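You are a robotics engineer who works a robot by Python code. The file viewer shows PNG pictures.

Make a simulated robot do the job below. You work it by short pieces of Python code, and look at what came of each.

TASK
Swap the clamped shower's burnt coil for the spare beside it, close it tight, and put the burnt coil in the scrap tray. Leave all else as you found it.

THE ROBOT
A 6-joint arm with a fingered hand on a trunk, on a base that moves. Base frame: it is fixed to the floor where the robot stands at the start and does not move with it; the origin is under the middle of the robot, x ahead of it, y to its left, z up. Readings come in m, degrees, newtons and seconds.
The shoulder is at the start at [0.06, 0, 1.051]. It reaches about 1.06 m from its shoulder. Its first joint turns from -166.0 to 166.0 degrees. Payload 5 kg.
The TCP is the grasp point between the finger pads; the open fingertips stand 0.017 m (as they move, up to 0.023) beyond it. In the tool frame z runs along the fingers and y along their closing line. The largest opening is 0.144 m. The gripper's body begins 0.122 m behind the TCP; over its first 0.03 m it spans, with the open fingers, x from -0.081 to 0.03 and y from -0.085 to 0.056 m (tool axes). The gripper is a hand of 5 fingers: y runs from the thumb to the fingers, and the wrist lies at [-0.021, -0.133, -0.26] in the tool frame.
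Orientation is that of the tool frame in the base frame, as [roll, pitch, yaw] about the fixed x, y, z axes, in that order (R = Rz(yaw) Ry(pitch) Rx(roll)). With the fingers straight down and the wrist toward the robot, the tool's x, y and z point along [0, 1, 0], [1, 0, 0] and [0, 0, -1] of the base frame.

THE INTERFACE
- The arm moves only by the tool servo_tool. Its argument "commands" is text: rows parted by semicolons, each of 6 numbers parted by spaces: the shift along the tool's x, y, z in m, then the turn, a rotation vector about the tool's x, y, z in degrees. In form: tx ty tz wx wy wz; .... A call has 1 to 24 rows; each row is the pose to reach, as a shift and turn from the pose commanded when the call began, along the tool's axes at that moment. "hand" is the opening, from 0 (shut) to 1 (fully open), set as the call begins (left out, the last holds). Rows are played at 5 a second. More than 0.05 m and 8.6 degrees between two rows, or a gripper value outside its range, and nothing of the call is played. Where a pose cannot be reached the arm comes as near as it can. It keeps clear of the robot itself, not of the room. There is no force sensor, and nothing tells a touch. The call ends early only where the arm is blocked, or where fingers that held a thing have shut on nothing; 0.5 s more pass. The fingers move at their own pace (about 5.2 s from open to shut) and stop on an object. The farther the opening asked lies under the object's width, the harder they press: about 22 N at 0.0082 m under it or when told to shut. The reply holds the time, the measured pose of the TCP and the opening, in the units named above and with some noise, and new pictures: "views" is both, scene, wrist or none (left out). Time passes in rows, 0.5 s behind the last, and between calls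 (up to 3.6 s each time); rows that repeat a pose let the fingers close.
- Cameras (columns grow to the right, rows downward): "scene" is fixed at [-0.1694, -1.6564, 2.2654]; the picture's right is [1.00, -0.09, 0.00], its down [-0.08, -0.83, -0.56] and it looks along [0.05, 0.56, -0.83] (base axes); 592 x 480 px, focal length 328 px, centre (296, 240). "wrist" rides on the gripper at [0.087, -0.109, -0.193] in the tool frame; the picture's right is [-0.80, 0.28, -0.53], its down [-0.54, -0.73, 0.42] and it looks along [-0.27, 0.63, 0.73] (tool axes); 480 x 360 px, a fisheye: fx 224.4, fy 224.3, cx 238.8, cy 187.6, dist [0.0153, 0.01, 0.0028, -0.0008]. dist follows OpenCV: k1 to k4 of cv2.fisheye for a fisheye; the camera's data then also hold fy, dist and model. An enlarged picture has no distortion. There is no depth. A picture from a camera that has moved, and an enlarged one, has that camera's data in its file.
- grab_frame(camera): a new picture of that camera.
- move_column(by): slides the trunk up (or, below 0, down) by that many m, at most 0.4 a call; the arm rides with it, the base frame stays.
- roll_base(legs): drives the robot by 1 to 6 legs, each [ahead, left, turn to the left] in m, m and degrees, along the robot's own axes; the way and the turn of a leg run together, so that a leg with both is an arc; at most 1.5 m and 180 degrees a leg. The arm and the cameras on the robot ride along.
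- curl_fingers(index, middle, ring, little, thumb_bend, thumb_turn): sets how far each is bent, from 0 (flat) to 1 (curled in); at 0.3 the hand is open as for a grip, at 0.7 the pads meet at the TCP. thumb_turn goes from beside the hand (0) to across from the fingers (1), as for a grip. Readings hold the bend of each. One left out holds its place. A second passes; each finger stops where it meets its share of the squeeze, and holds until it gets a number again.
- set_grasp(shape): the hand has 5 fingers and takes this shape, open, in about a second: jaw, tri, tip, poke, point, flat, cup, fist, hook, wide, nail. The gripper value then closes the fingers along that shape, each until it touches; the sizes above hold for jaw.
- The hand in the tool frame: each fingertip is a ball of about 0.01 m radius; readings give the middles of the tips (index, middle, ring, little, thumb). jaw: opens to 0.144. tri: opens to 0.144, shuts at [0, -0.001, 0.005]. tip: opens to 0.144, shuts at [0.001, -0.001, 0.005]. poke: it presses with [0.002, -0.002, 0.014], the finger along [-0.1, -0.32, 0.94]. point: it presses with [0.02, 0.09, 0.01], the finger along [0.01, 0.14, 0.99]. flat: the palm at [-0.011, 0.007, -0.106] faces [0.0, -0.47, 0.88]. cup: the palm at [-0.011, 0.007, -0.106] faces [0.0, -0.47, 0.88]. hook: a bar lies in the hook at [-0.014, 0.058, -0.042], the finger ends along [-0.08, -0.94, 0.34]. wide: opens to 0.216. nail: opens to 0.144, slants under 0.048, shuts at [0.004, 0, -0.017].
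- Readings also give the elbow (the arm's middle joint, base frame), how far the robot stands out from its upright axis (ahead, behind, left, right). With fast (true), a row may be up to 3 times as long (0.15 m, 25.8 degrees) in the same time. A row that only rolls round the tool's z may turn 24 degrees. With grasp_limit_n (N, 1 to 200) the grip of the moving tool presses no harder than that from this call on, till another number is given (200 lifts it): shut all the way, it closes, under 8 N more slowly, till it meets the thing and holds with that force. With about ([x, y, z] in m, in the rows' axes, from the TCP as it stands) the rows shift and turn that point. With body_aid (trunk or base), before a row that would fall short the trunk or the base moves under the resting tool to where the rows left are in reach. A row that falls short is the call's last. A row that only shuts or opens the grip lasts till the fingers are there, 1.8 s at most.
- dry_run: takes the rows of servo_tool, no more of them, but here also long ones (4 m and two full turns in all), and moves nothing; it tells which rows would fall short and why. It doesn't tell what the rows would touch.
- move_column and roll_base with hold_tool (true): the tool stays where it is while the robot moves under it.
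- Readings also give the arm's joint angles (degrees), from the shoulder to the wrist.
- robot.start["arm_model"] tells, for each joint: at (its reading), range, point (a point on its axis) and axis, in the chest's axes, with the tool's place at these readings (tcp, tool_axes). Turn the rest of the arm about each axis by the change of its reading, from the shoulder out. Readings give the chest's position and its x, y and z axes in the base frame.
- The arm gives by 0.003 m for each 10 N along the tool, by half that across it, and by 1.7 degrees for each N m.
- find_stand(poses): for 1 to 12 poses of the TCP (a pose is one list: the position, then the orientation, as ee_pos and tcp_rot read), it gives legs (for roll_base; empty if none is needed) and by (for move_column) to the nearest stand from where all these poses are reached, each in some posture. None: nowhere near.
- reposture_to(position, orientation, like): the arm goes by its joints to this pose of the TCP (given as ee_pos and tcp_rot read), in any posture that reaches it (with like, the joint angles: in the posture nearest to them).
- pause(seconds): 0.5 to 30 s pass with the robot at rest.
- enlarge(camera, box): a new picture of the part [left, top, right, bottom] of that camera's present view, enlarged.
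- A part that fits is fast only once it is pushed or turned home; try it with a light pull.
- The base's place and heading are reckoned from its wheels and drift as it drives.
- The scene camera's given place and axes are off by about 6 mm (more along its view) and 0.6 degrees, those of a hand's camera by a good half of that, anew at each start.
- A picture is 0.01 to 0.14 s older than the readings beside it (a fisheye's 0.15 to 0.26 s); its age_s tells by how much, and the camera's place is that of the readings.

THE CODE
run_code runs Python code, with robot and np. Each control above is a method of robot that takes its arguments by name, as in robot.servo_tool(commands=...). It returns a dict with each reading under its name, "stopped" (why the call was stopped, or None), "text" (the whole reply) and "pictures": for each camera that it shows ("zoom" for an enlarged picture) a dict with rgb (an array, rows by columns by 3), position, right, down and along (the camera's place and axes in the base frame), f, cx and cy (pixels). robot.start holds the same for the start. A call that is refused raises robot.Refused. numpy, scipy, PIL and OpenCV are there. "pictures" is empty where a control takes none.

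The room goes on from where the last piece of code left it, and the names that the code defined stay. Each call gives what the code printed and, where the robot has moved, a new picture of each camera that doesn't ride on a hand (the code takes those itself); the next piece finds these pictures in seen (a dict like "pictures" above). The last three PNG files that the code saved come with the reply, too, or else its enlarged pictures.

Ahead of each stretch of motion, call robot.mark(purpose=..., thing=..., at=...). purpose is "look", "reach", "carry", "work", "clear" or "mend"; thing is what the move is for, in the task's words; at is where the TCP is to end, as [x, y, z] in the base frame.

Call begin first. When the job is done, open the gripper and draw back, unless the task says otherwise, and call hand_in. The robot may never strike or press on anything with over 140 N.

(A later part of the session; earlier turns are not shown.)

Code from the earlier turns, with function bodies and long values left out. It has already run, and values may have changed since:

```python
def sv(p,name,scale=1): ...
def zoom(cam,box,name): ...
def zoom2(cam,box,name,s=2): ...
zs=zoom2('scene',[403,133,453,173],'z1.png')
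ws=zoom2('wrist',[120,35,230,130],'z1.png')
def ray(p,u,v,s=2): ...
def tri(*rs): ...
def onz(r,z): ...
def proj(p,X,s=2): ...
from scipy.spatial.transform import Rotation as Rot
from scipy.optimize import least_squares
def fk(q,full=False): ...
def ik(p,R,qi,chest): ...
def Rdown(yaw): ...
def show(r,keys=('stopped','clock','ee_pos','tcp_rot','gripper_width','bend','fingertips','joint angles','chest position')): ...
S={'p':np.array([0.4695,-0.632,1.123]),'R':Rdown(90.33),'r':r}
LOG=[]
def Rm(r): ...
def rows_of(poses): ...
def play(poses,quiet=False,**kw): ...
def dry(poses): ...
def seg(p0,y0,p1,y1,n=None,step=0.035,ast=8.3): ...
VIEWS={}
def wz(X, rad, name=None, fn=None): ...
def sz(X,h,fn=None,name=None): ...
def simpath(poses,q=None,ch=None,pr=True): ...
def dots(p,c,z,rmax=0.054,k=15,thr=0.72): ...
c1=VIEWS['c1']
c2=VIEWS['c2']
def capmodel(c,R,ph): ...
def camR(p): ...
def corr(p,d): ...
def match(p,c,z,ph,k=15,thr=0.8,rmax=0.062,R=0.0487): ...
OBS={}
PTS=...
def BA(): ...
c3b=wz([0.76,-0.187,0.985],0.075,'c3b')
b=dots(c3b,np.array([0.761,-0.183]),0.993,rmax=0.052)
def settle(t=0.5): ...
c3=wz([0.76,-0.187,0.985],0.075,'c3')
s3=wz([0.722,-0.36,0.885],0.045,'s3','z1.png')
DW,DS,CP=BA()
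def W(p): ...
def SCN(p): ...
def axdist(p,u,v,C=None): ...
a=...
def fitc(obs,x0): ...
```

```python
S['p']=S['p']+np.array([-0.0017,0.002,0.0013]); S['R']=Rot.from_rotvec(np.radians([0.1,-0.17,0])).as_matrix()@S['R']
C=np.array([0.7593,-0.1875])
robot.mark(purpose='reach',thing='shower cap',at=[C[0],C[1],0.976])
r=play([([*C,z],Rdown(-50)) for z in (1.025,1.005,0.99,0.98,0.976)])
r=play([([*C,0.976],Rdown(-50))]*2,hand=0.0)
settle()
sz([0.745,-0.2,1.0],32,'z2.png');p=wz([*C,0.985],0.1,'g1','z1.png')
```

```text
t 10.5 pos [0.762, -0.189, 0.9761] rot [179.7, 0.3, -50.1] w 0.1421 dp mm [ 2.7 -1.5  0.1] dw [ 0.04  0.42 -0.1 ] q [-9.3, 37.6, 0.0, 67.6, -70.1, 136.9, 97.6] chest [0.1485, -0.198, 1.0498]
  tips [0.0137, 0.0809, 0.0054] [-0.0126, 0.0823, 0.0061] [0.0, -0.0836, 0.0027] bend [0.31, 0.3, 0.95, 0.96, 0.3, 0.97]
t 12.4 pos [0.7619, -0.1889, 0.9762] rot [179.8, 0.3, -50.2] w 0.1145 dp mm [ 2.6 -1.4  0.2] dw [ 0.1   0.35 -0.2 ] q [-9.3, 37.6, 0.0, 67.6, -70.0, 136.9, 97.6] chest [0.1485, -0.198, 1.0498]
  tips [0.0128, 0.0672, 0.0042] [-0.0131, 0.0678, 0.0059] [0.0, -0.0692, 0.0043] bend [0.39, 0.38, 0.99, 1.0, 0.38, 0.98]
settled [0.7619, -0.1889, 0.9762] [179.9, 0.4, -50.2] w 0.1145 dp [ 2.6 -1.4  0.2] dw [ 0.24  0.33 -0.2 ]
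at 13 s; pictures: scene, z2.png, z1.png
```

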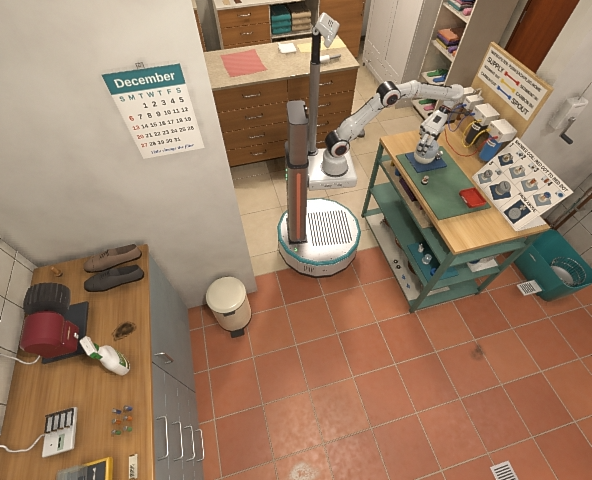

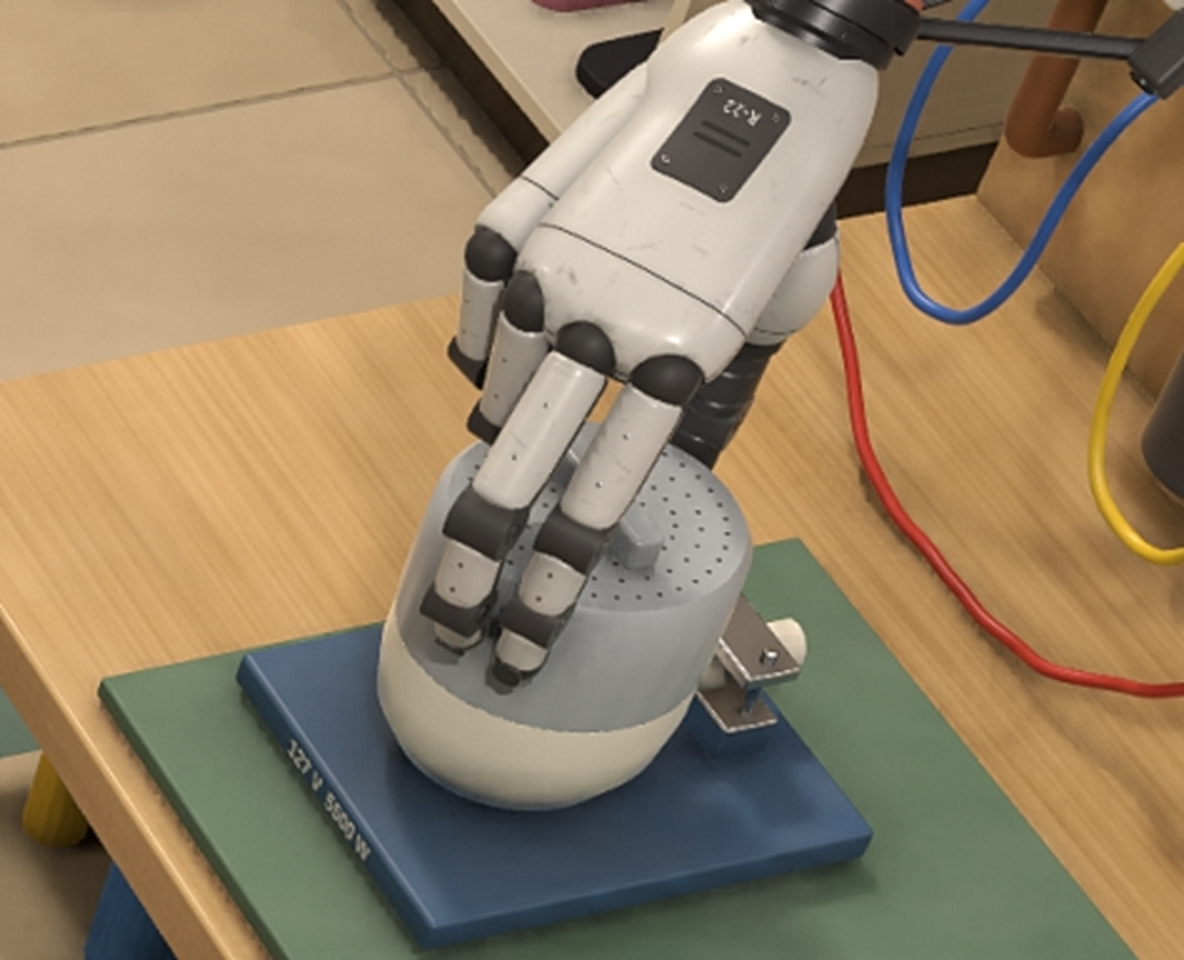

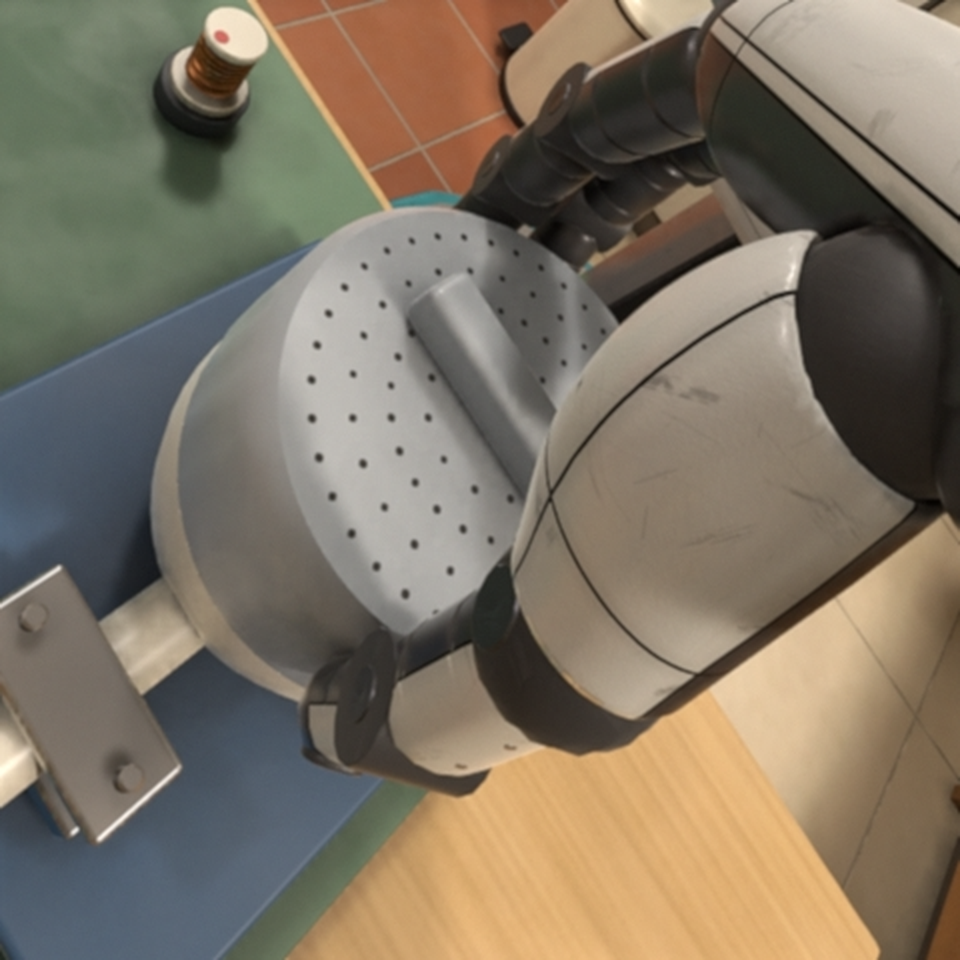

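```python
S['p']=S['p']+np.array([0.001,-0.0004,0.0001]); S['R']=Rot.from_rotvec(np.radians([0.05,0.12,-0.06])).as_matrix()@S['R']
from scipy.spatial import cKDTree
def cappose(p,c,z,span=0.005,pr=True):
    q=W(p);D=dots(q,np.array(c),z,rmax=0.056,k=13,thr=0.8);best=None
    for ph in np.arange(0,30,1.5):
        M0=capmodel([0,0,0],CP[3],ph);T=cKDTree(M0[:,:2])
        for dx in np.arange(-span,span+1e-4,.001):
            for dy in np.arange(-span,span+1e-4,.001):
                d,_=T.query(D[:,2:]-np.array(c)-[dx,dy]);sc=np.exp(-(d/0.0012)**2).sum()
                if best is None or sc>best[0]: best=(sc,np.array(c)+[dx,dy],ph)
    M0=capmodel([0,0,0],CP[3],0);x=np.r_[best[1],z,0,0,best[2]]
    def pts(x): return (Rot.from_rotvec(np.radians([x[3],x[4],0]))*Rot.from_euler('z',x[5],degrees=True)).apply(M0)+x[:3]
    for tol in (5,2.5,1.2):
        d,i=cKDTree(proj(q,pts(x),1)).query(D[:,:2]);m=d<tol
        s=least_squares(lambda x:(proj(q,pts(x)[i[m]],1)-D[m,:2]).ravel(),x,loss='soft_l1',f_scale=0.3,x_scale='jac');x=s.x
    rd=p['rd'];loc=Rm(rd).T@(x[:3]-rd['ee_pos'])
    if pr: print('cap',x,'n',m.sum(),'rms',np.sqrt((s.fun**2).mean()).round(2),'in tool',loc,'rel yaw mod30',round((x[5]-rd['tcp_rot'][2])%30,1))
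    return x,i[m],D[m,:2]
x,i,uv=cappose(VIEWS['g1'],C,0.992); OBS['g1']=(VIEWS['g1'],i,uv)
robot.mark(purpose='work',thing='shower cap',at=[C[0],C[1],0.977])
r=play(seg([*C,0.976],-50,[*C,0.977],30))
settle()
p=wz([*C,0.99],0.08,'g2','z1.png');cappose(p,C,0.993)
sz([0.745,-0.2,1.0],32,'z2.png');
```

```text
cap [ 0.7614 -0.1873  0.9918 -0.0127 -0.0883 10.0881] n 53 rms 0.1 in tool [-0.0017 -0.0006 -0.0156] rel yaw mod30 0.3
t 15.4 pos [0.7623, -0.1882, 0.977] rot [179.8, 0.2, 30.1] w 0.1134 dp mm [ 3.  -0.7  0. ] dw [-0.27  0.07  0.1 ] q [-13.6, 10.0, 0.0, 107.4, -61.7, 69.2, 76.3] chest [0.1484, -0.1979, 1.0497]
  tips [0.0124, 0.0662, 0.0058] [-0.0123, 0.0682, 0.0046] [0.0, -0.0692, 0.0043] bend [0.39, 0.38, 1.0, 1.0, 0.38, 0.99]
settled [0.7621, -0.1881, 0.977] [179.8, 0.2, 30.1] w 0.1137 dp [ 2.8 -0.6  0. ] dw [-0.27  0.07  0.1 ]
cap [ 0.7602 -0.1859  0.9918  0.141   0.0313  0.789 ] n 54 rms 0.09 in tool [-0.0006 -0.0028 -0.0148] rel yaw mod30 0.7
at 16 s; pictures: scene, z1.png, z2.png
```

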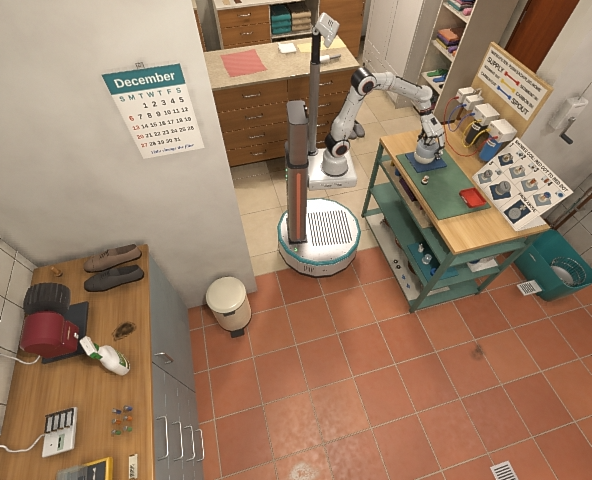

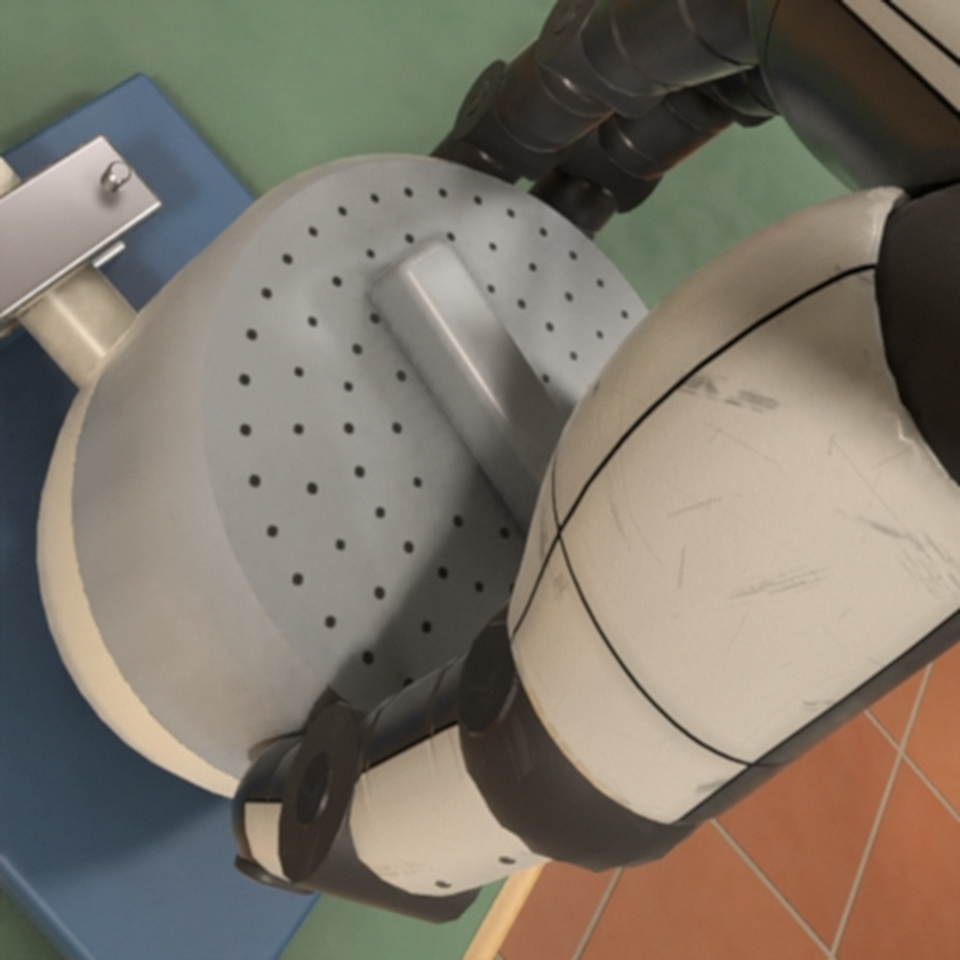

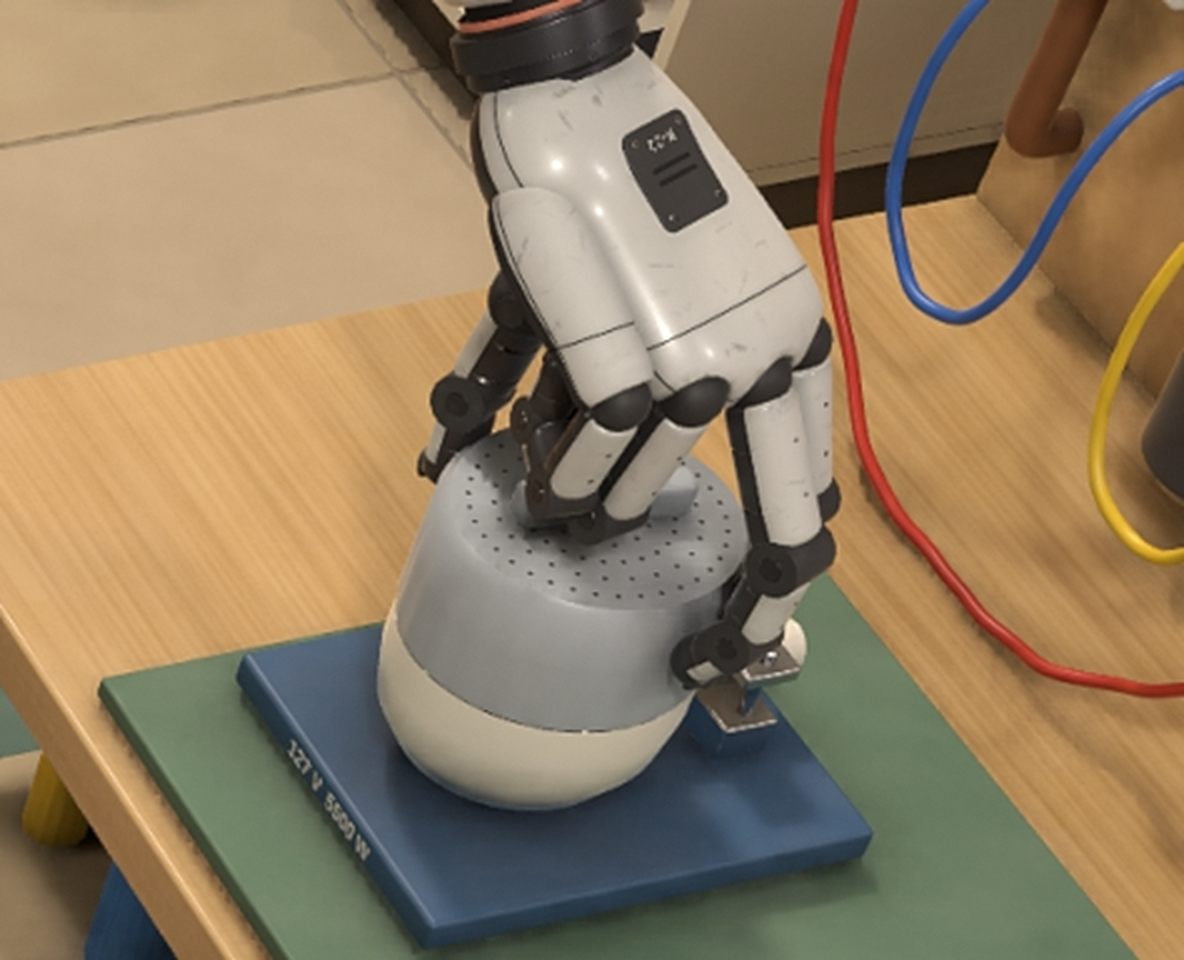

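```python
S['p']=S['p']+np.array([0.002,-0.0007,0.0]); C=np.array([0.7603,-0.1868])
sa=sz([0.745,-0.2,0.96],20,None,'sc30')
r=play(seg(S['p'],30,[*C,0.9795],110))
settle()
p=wz([*C,0.99],0.08,'g3','z1.png');cappose(p,C,0.993)
sz([0.745,-0.2,0.96],20,'z2.png','sc110');
```

```text
t 18.2 pos [0.7582, -0.1866, 0.9778] rot [180.0, 0.3, 110.1] w 0.1147 dp mm [-2.1  0.2 -1.7] dw [-0.28 -0.1   0.1 ] q [7.3, 3.0, 0.0, 115.8, 22.4, 36.0, -59.2] chest [0.148, -0.1982, 1.0498]
  tips [0.0129, 0.0671, 0.0048] [-0.0126, 0.0681, 0.0062] [0.0013, -0.0687, 0.0052] bend [0.38, 0.38, 1.0, 1.0, 0.38, 0.98]
settled [0.7582, -0.1866, 0.9778] [179.9, 0.1, 109.9] w 0.1147 dp [-2.1  0.2 -1.7] dw [-0.06 -0.13 -0.1 ]
cap [ 0.7611 -0.1882  0.9937 -0.0185 -0.0355 20.2469] n 54 rms 0.09 in tool [-0.0026  0.0022 -0.0159] rel yaw mod30 0.3
at 19 s; pictures: scene, z1.png, z2.png
```

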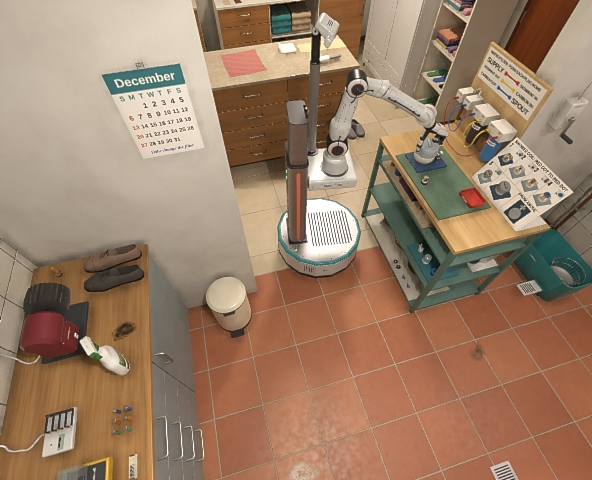

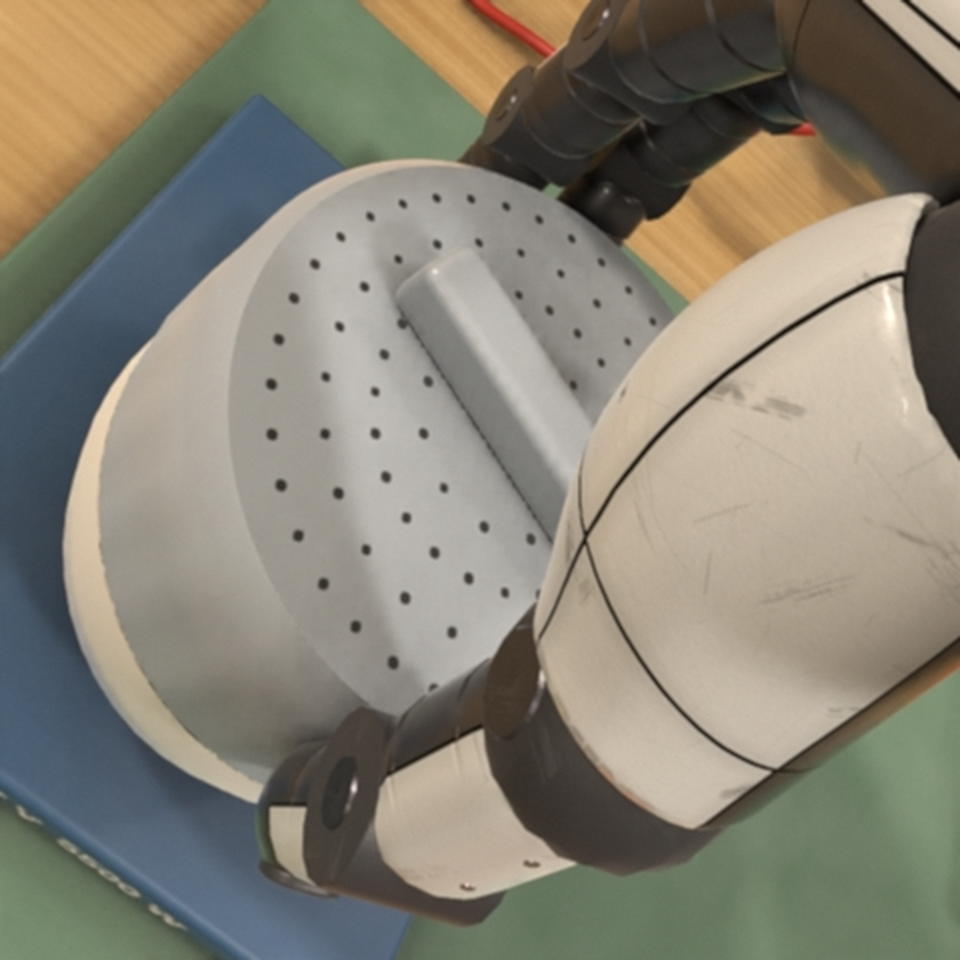

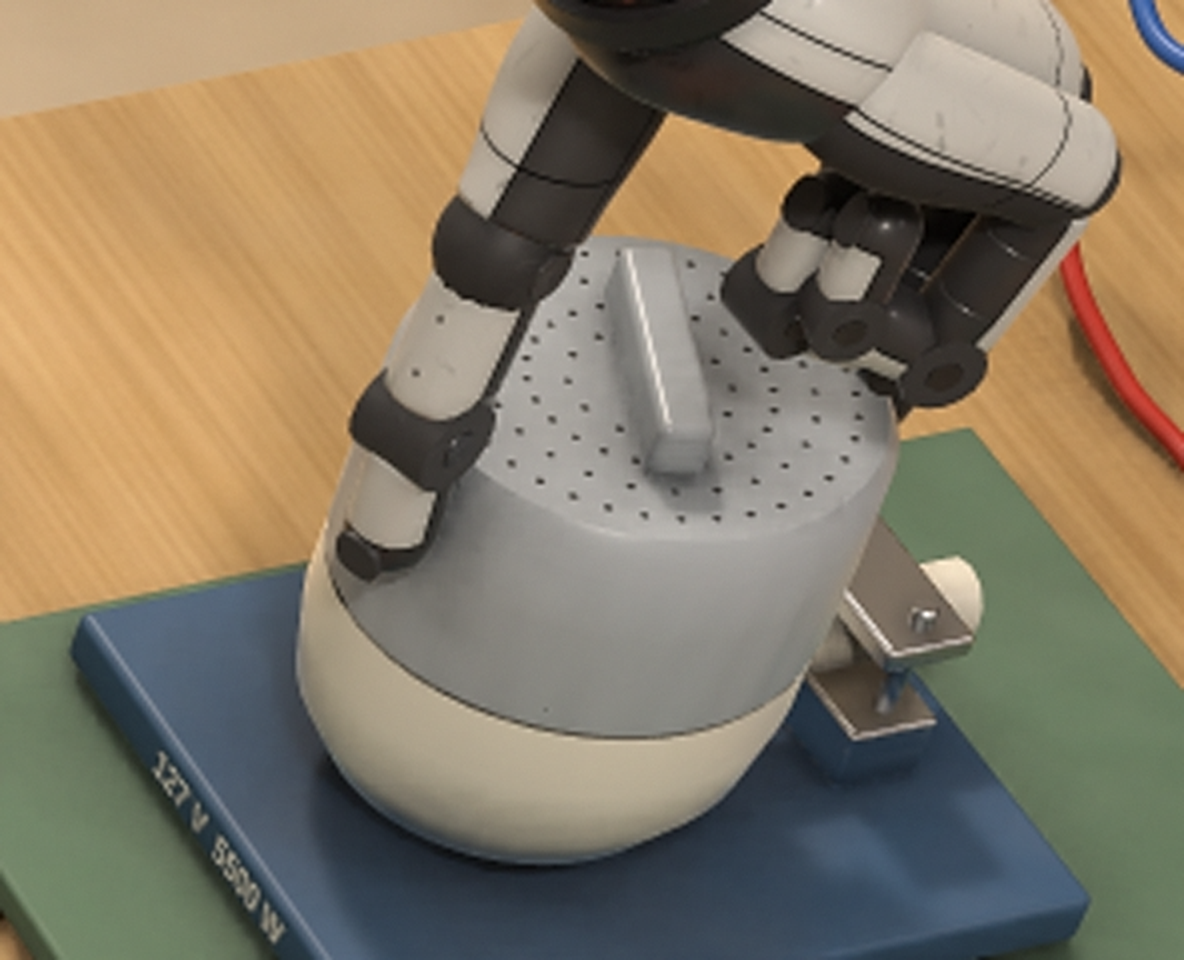

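```python
S['p']=S['p']+np.array([-0.001,0.0003,0.0])
r=play(seg(S['p'],110,[*C,0.9825],195))
settle()
p=wz([*C,0.99],0.08,'g4','z1.png');cappose(p,C,0.995)
sz([0.745,-0.2,0.96],20,'z2.png','sc195');
```

```text
t 21.3 pos [0.7602, -0.1891, 0.9772] rot [-179.9, 0.0, -165.0] w 0.1143 dp mm [-0.1 -2.3 -5.3] dw [-0.1  -0.03  0.  ] q [11.0, 30.7, 0.0, 78.0, -1.9, 108.6, -156.3] chest [0.1487, -0.1985, 1.0498]
  tips [0.0129, 0.0671, 0.0048] [-0.0126, 0.0681, 0.0062] [0.0015, -0.0681, 0.0036] bend [0.39, 0.38, 1.0, 1.0, 0.38, 0.98]
settled [0.7604, -0.1891, 0.9772] [179.8, -0.1, -165.1] w 0.1141 dp [ 0.1 -2.3 -5.3] dw [ 0.17  0.15 -0.1 ]
cap [ 0.7596 -0.1883  0.9941  0.1399  0.064  15.2518] n 55 rms 0.1 in tool [ 0.0006  0.001  -0.0169] rel yaw mod30 0.4
at 22 s; pictures: scene, z1.png, z2.png
```

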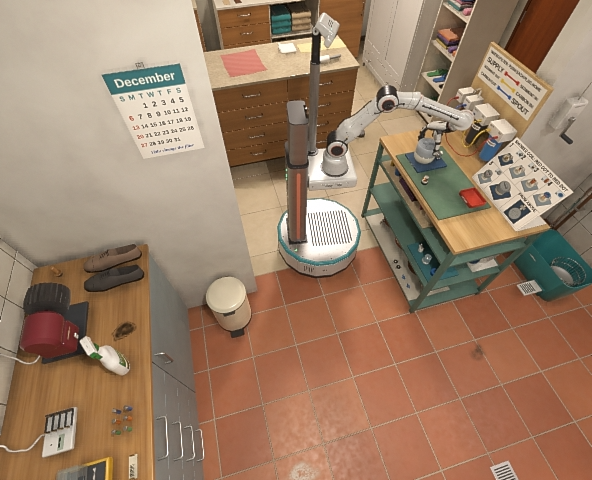

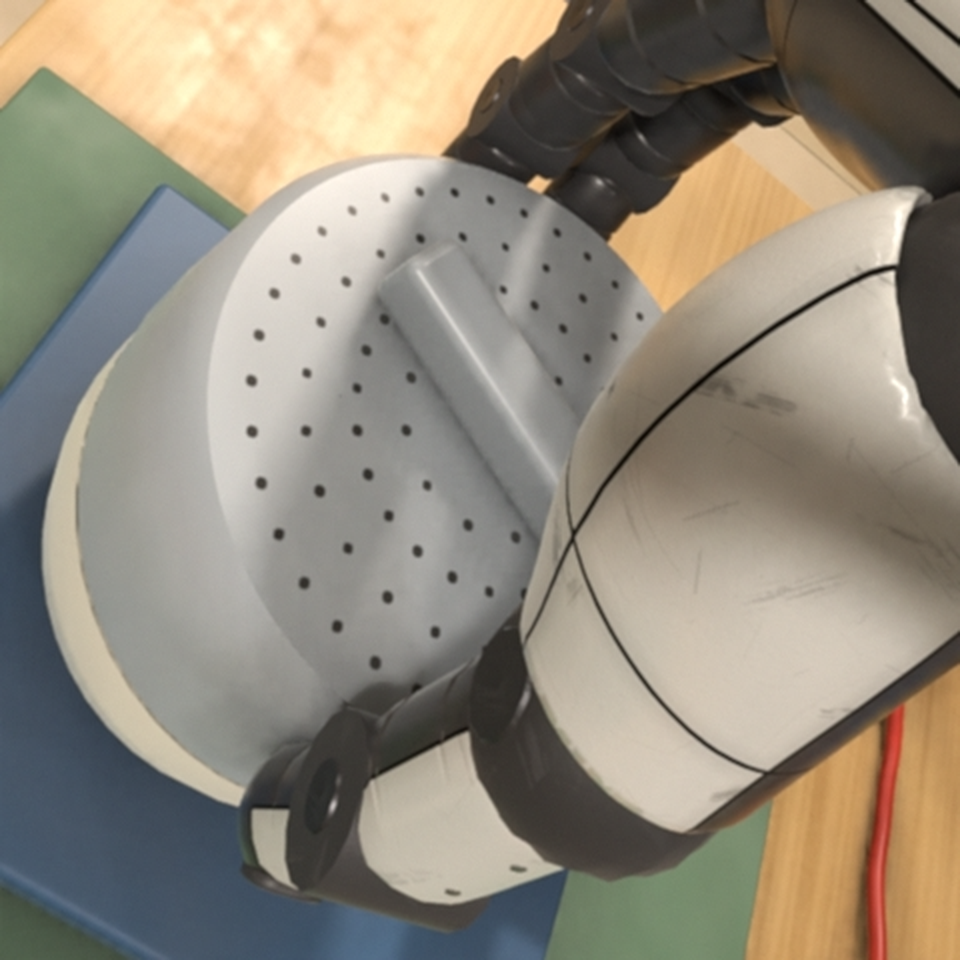

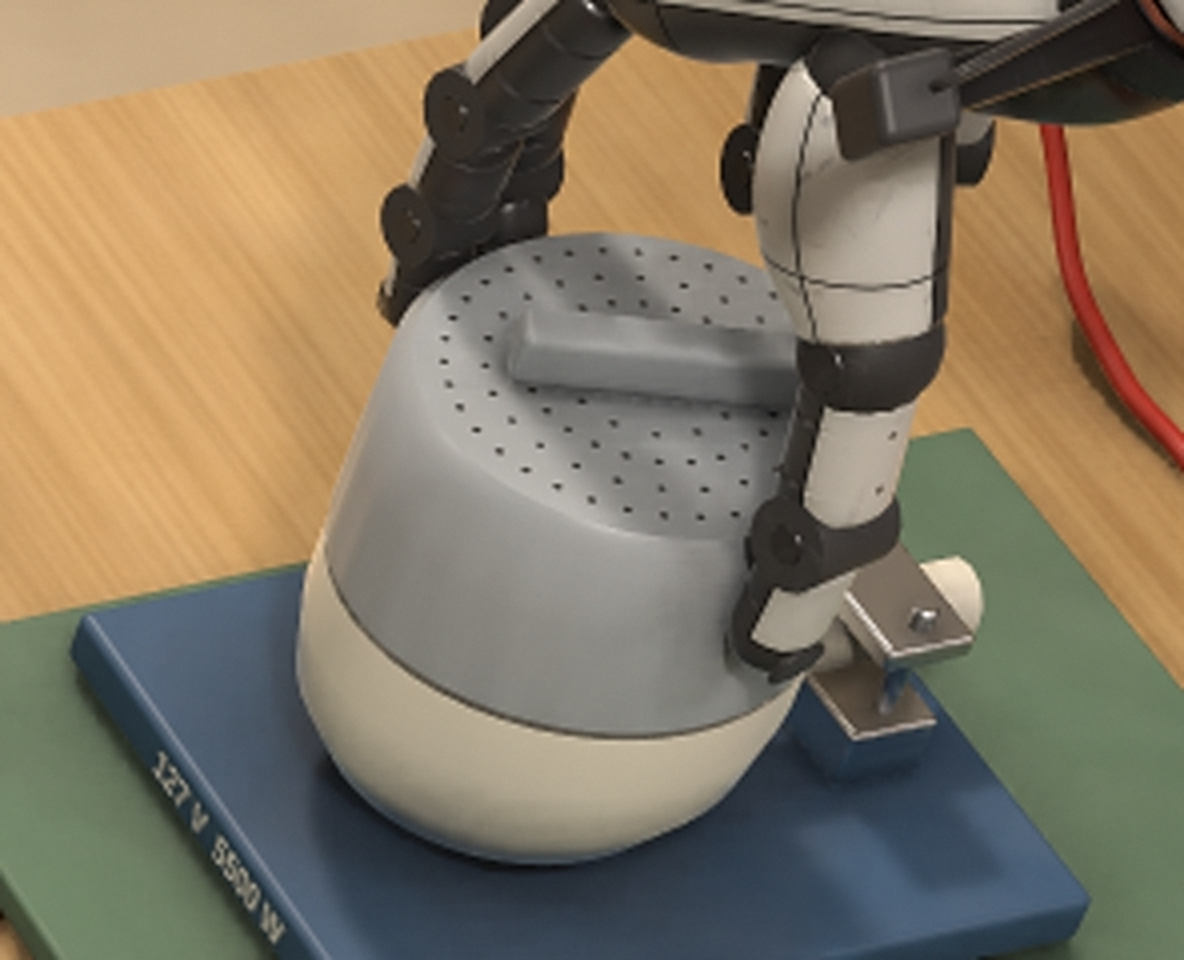

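```python
ms=[]
for n in ['c1','c2','c3','g1','g2','g3','g4']:
    p=VIEWS[n];rd=p['rd'];R=Rm(rd);pc,Rc=p['cmd']
    T=fk(np.array(rd['joint angles']));A=np.array(rd['chest axes']).T;pf=A@T[:3,3]+rd['chest position'];Rf=A@T[:3,:3]
    ms.append(R.T@camR(p))
    print(n,'cam in rd',R.T@(p['position']-rd['ee_pos']),'cam in fk',Rf.T@(p['position']-pf),'fk-rd',(pf-rd['ee_pos'])*1e3,'rot',np.degrees(Rot.from_matrix(ms[-1]@ms[0].T).as_rotvec()).round(2),rd['chest axes'][2])
MR=Rot.from_matrix(ms).mean().as_matrix();MP=np.array([0.087,-0.109,-0.193])
def toolcam(p):
    R=camR(p)@MR.T;return p['position']-R@MP,R
for n in ['c1','c2','c3','g1','g2','g3','g4']:
    p=VIEWS[n];t,R=toolcam(p);print(n,t,p['rd']['ee_pos'],p['cmd'][0],Rot.from_matrix(R).as_euler('xyz',degrees=True).round(2),p['rd']['tcp_rot'])
def cappose_s(p,c,z):
    global DW
    k=DW;DW=DS
    try: return cappose(p,c,z)
    finally: DW=k
def caprise(p,ph,z):
    q=SCN(p);D=dots(q,C,z,rmax=0.056,k=11,thr=0.8);x=np.array([z,ph])
    for tol in (4,2):
        d,i=cKDTree(proj(q,capmodel([CP[0],CP[1],x[0]],CP[3],x[1]),1)).query(D[:,:2]);m=d<tol
        s=least_squares(lambda x:(proj(q,capmodel([CP[0],CP[1],x[0]],CP[3],x[1])[i[m]],1)-D[m,:2]).ravel(),x,x_scale='jac');x=s.x
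    print('scene cap z,phase',x,m.sum(),np.sqrt((s.fun**2).mean()));return x
caprise(zs,10,0.992);caprise(VIEWS['sc30'],90,0.993);caprise(VIEWS['sc110'],170,0.993);caprise(VIEWS['sc195'],255,0.994);
```

```text
c1 cam in rd [ 0.0869 -0.1091 -0.1947] cam in fk [ 0.0856 -0.1101 -0.1945] fk-rd [0.7225 1.2677 0.1156] rot [0. 0. 0.] [0.0, -0.0007, 1.0]
c2 cam in rd [ 0.0878 -0.1099 -0.194 ] cam in fk [ 0.086  -0.1092 -0.1926] fk-rd [1.4363 0.3122 1.6116] rot [ 0.02 -0.16 -0.02] [0.0007, 0.0004, 1.0]
c3 cam in rd [ 0.0864 -0.109  -0.1954] cam in fk [ 0.0872 -0.1077 -0.1953] fk-rd [0.1752 1.3234 0.2971] rot [-0.01 -0.13 -0.14] [0.0014, 0.0006, 1.0]
g1 cam in rd [ 0.0875 -0.1104 -0.1945] cam in fk [ 0.0882 -0.1096 -0.1951] fk-rd [-0.1949  0.3979 -0.3306] rot [-0.07 -0.04 -0.07] [0.0014, 0.0006, 1.0]
g2 cam in rd [ 0.0879 -0.112  -0.1938] cam in fk [ 0.0873 -0.11   -0.1937] fk-rd [0.0728 1.8688 0.197 ] rot [ 0.14 -0.05 -0.2 ] [0.0014, 0.0008, 1.0]
g3 cam in rd [ 0.0864 -0.1077 -0.1948] cam in fk [ 0.0858 -0.1096 -0.1946] fk-rd [1.7299 0.8817 0.3814] rot [ 0.09 -0.18 -0.16] [0.001, 0.0005, 1.0]
g4 cam in rd [ 0.0889 -0.1088 -0.1962] cam in fk [ 0.0885 -0.1109 -0.1946] fk-rd [-0.8671  1.5529  1.378 ] rot [ 0.03 -0.08 -0.17] [0.0014, 0.0002, 1.0]
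c1 [ 0.4693 -0.6319  1.1248] [0.4695, -0.6319, 1.1232] [ 0.4695 -0.632   1.123 ] [179.97  -0.09  90.19] [180.0, 0.0, 90.3]
c2 [ 0.6893 -0.2866  1.0726] [0.6887, -0.2875, 1.0715] [ 0.69 -0.29  1.07] [-179.81   -0.04   -9.88] [-179.8, -0.1, -9.8]
c3 [ 0.7586 -0.1869  1.0438] [0.7592, -0.1873, 1.0413] [ 0.761 -0.189  1.04 ] [-179.84   -0.06  -50.17] [-179.8, -0.1, -50.2]
g1 [ 0.7632 -0.1887  0.9778] [0.7619, -0.1889, 0.9762] [ 0.7593 -0.1875  0.976 ] [179.8    0.35 -50.23] [179.9, 0.4, -50.2]
g2 [ 0.7615 -0.1847  0.9775] [0.7621, -0.1881, 0.977] [ 0.7593 -0.1875  0.977 ] [179.91   0.16  30.19] [179.8, 0.2, 30.1]
g3 [ 0.7596 -0.1869  0.9797] [0.7582, -0.1866, 0.9778] [ 0.7603 -0.1868  0.9795] [179.96   0.19 109.95] [179.9, 0.1, 109.9]
g4 [ 0.7584 -0.1894  0.9804] [0.7604, -0.1891, 0.9772] [ 0.7603 -0.1868  0.9825] [ 179.8    -0.11 -165.04] [179.8, -0.1, -165.1]
scene cap z,phase [ 0.9918 10.0997] 82 0.1803069018758663
scene cap z,phase [ 0.9925 90.6512] 58 0.23218766561911983
scene cap z,phase [  0.9931 170.1339] 63 0.19762623214266561
scene cap z,phase [  0.9939 255.1337] 62 0.15191671898014816
at 22 s; pictures: none, as the robot has not moved
```

```python
robot.mark(purpose='reach',thing='shower cap',at=[C[0],C[1],0.978])
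r=play([([*C,0.979],Rdown(195))]*2,hand=1.0)
print(r['gripper_width'])
P=[([*C,0.987],Rdown(190))]+[([*C,0.987],Rdown(y)) for y in np.linspace(190,-44,16)[1:]]+[([*C,0.978],Rdown(-50))]
r=play(P)
r=play([([*C,0.978],Rdown(-50))]*1,hand=0.0)
p=wz([*C,0.99],0.08,'g5','z1.png');cappose(p,C,0.995)
caprise(sz([0.745,-0.2,0.96],20,'z2.png'),255,0.994);
```

```text
t 22.6 pos [0.7599, -0.1888, 0.9779] rot [179.9, -0.1, -165.1] w 0.1197 dp mm [-0.4 -2.  -1.1] dw [ 0.07  0.12 -0.1 ] q [10.9, 31.0, 0.0, 77.8, -1.9, 108.7, -156.1] chest [0.1484, -0.1985, 1.0498]
  tips [0.0127, 0.0702, 0.0045] [-0.0116, 0.0708, 0.0058] [0.0008, -0.0723, 0.0036] bend [0.37, 0.36, 1.0, 1.0, 0.37, 0.98]
0.1197
t 27.1 pos [0.7607, -0.1874, 0.9769] rot [179.7, -0.2, -50.0] w 0.139 dp mm [ 0.4 -0.6 -1.1] dw [-0.35  0.1  -0.  ] q [-9.7, 37.0, 0.0, 68.5, -69.8, 136.1, 98.7] chest [0.1485, -0.198, 1.0498]
  tips [0.0129, 0.0803, 0.0049] [-0.0121, 0.0822, 0.0061] [-0.0004, -0.0822, 0.0026] bend [0.3, 0.3, 0.95, 0.96, 0.2, 0.97]
t 29.1 pos [0.7602, -0.1865, 0.9775] rot [179.6, -0.2, -49.9] w 0.1279 dp mm [-0.1  0.3 -0.5] dw [-0.41  0.18  0.1 ] q [-9.8, 37.1, 0.0, 68.3, -70.1, 136.4, 98.3] chest [0.1485, -0.1979, 1.0498]
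  tips [0.0116, 0.072, 0.008] [-0.0123, 0.0682, 0.0059] [-0.0003, -0.0694, 0.0061] bend [0.34, 0.38, 0.99, 1.0, 0.34, 0.98]
cap [ 0.7607 -0.1882  0.9935 -0.1034  0.113  15.168 ] n 55 rms 0.1 in tool [ 0.0017  0.0009 -0.016 ] rel yaw mod30 5.1
scene cap z,phase [  0.9939 255.0029] 36 0.33789619499757356
at 29 s; pictures: scene, z1.png, z2.png
```

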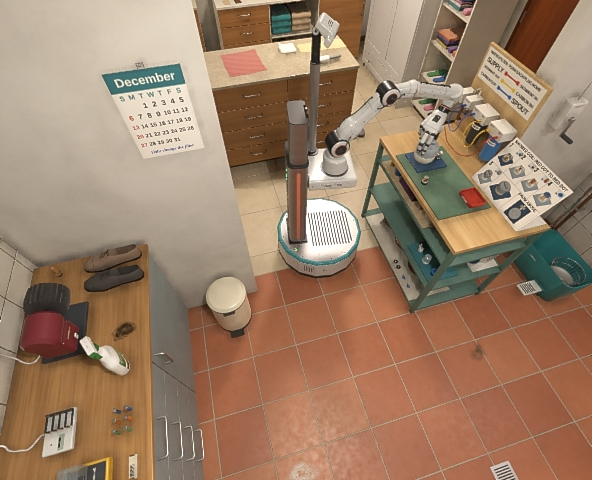

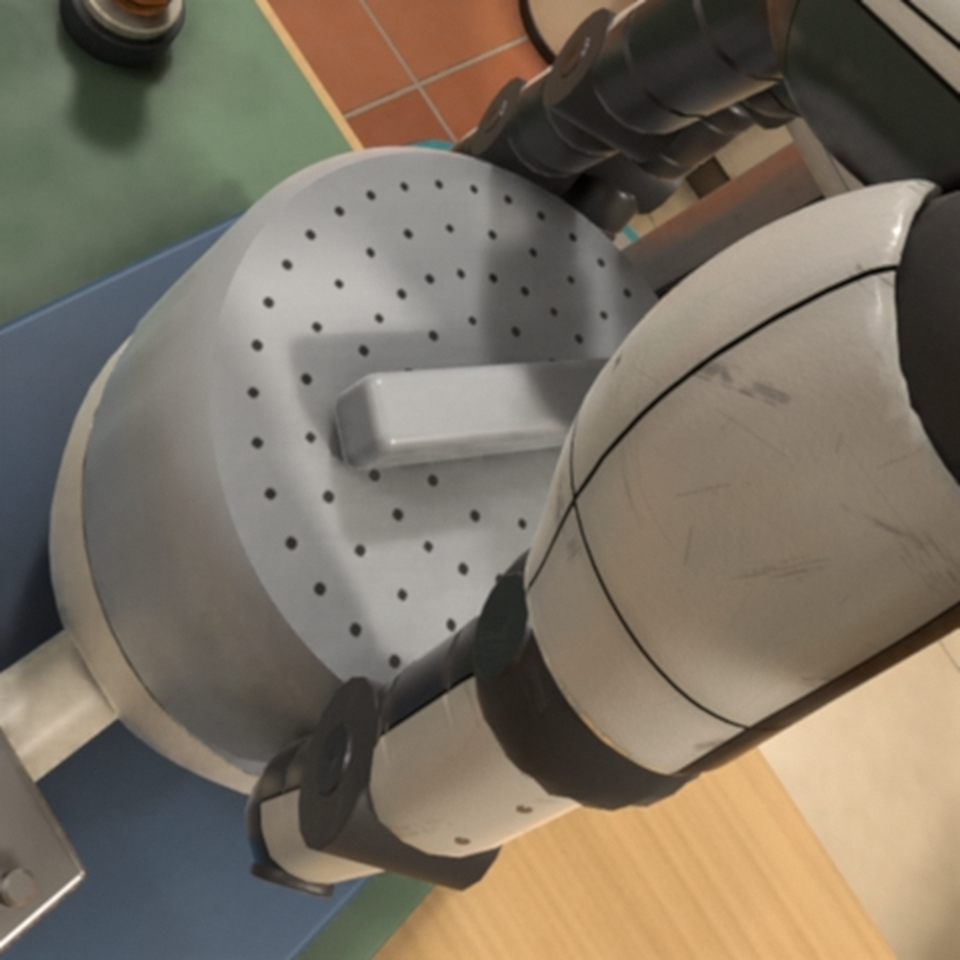

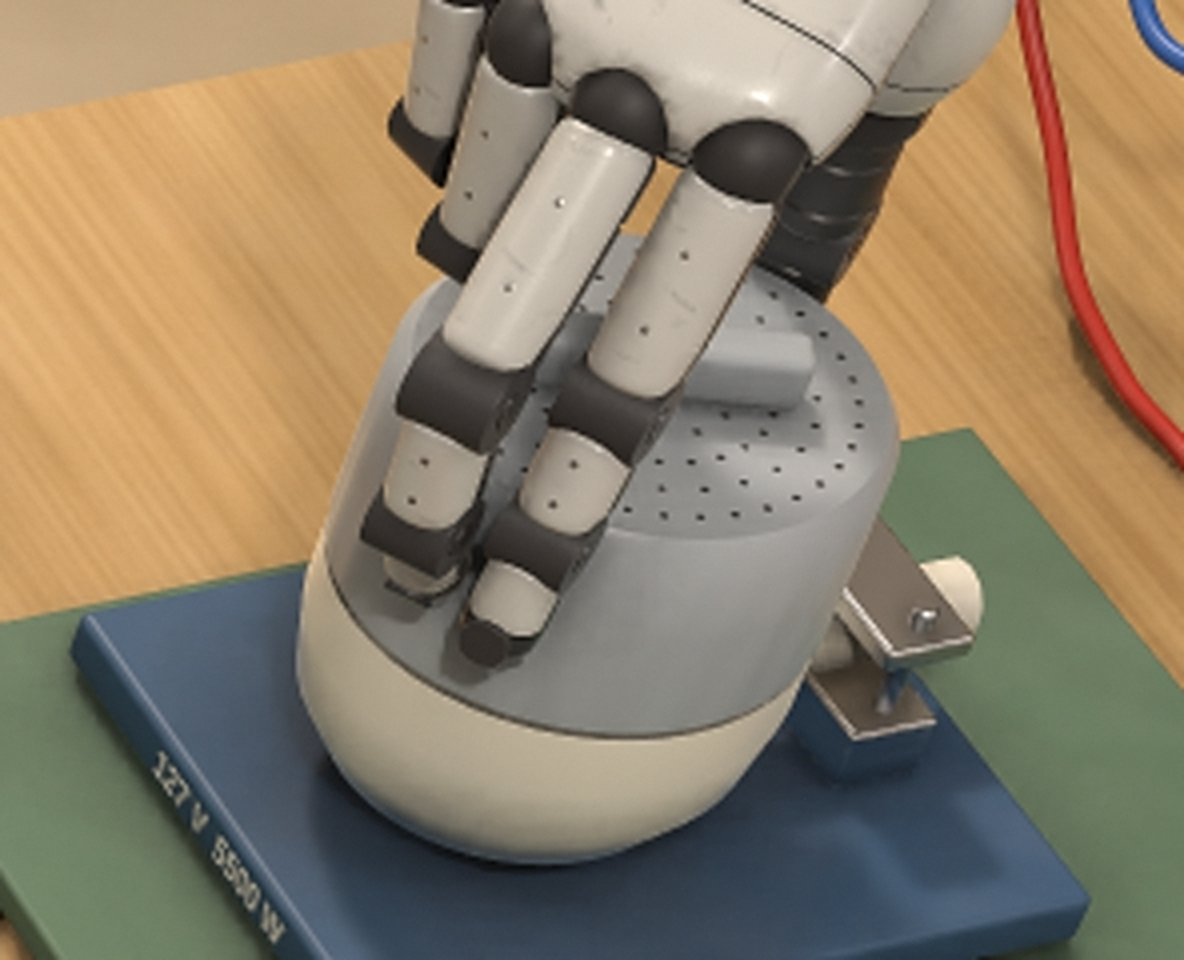

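```python
r=settle(0.6);print(r['fingertips'],r['bend'])
if r['gripper_width']<0.118:
    robot.mark(purpose='work',thing='shower cap',at=[C[0],C[1],0.984])
    r=play([([*C,0.980],Rdown(-44))]+seg([*C,0.982],-44,[*C,0.983],30))
    caprise(sz([0.745,-0.2,0.96],20,'z2.png'),335,0.995)
```

```text
settled [0.7603, -0.1864, 0.9774] [179.7, -0.2, -49.8] w 0.1273 dp [ 0.   0.4 -0.6] dw [-0.35  0.1   0.2 ]
[[0.0113, 0.0702, 0.0074], [-0.0123, 0.0682, 0.0059], [-0.0348, -0.0073, -0.0923], [-0.0508, -0.008, -0.0999], [-0.0003, -0.0694, 0.0061]] [0.35, 0.38, 1.0, 1.0, 0.34, 0.98]
at 30 s; pictures: scene
```

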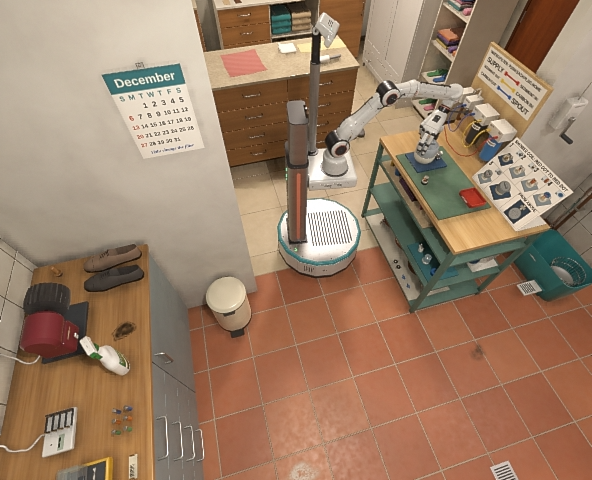

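```python
r=settle(1.0);print(r['fingertips'],r['bend'])
print(LOG[-4][2]['text'])
p=wz([*C,0.99],0.1,'g5','z1.png')
```

```text
settled [0.7603, -0.1863, 0.9774] [179.7, -0.2, -49.8] w 0.127 dp [ 0.   0.5 -0.6] dw [-0.35  0.1   0.2 ]
[[0.0116, 0.0704, 0.0068], [-0.0123, 0.0682, 0.0059], [-0.0353, -0.0059, -0.0929], [-0.053, -0.0075, -0.0995], [-0.0003, -0.0694, 0.0061]] [0.36, 0.38, 1.0, 1.0, 0.34, 0.98]
clock: 27.1
ee_pos: [0.7607, -0.1874, 0.9769]
tcp_rot: [179.7, -0.2, -50.0]
gripper_width: 0.139
shape: tri
bend: [0.3, 0.3, 0.95, 0.96, 0.2, 0.97]
fingertips: [[0.0129, 0.0803, 0.0049], [-0.0121, 0.0822, 0.0061], [-0.0362, -0.0096, -0.0787], [-0.051, -0.0108, -0.0881], [-0.0004, -0.0822, 0.0026]]
joint angles: [-9.7, 37.0, 0.0, 68.5, -69.8, 136.1, 98.7]
elbow: [0.4481, -0.1573, 1.3089]
joints allow a turn about the tool's z of: [80.0, -130.0]
trunk travel left (down, up): [-0.46, 0.13]
robot x, y, heading: [0.1459, -0.1942, 0.5]
stands out: [0.783, 0.319, 0.319, 0.319]
chest position: [0.1485, -0.198, 1.0498]
chest axes: [[1.0, 0.0062, -0.0015], [-0.0062, 1.0, -0.0006], [0.0015, 0.0006, 1.0]]
at 31 s; pictures: scene, z1.png
```

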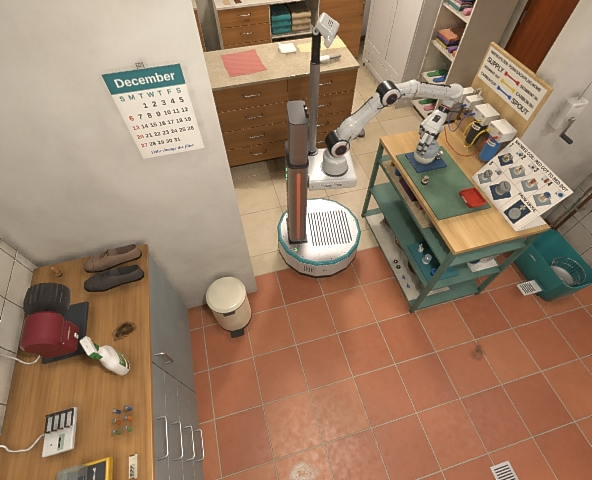

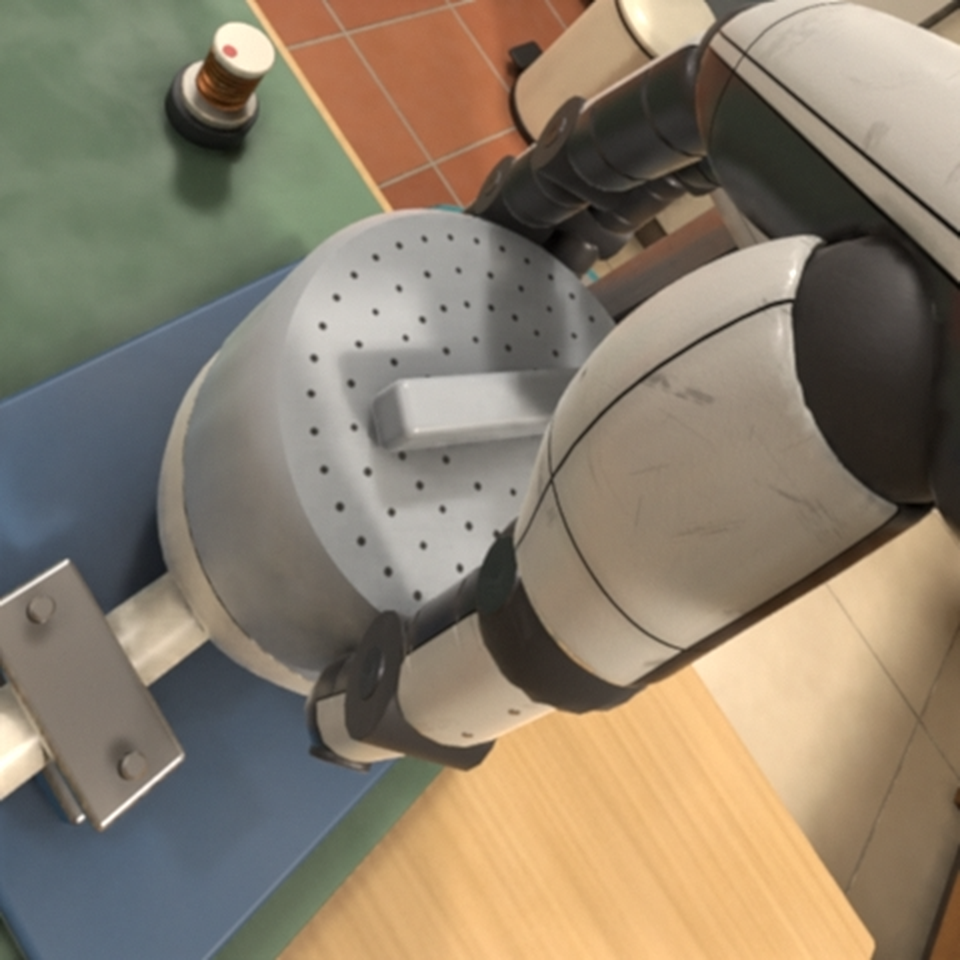

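```python
robot.mark(purpose='work',thing='shower cap',at=[C[0],C[1],0.983])
r=play([([*C,0.980],Rdown(-44))]+seg([*C,0.982],-44,[*C,0.983],30))
caprise(sz([0.745,-0.2,0.96],20,'z2.png'),335,0.995)
p=wz([*C,0.99],0.08,'g6','z1.png');cappose(p,C,0.995);
```

```text
t 33.0 pos [0.7596, -0.1855, 0.9788] rot [179.8, 0.5, 29.9] w 0.1276 dp mm [-0.7  1.3 -4.2] dw [-0.42  0.33 -0.1 ] q [-13.7, 9.8, 0.0, 107.3, -61.9, 70.1, 75.9] chest [0.1483, -0.198, 1.0497]
  tips [0.0116, 0.0704, 0.0068] [-0.0129, 0.0682, 0.0059] [-0.0007, -0.0682, 0.0058] bend [0.35, 0.38, 1.0, 1.0, 0.34, 0.99]
scene cap z,phase [  0.9945 334.9393] 67 0.2115484942488935
cap [ 0.7603 -0.1876  0.9936  0.1028 -0.0097  5.2838] n 56 rms 0.09 in tool [-0.0006  0.0022 -0.0148] rel yaw mod30 5.4
at 33 s; pictures: scene, z2.png, z1.png
```

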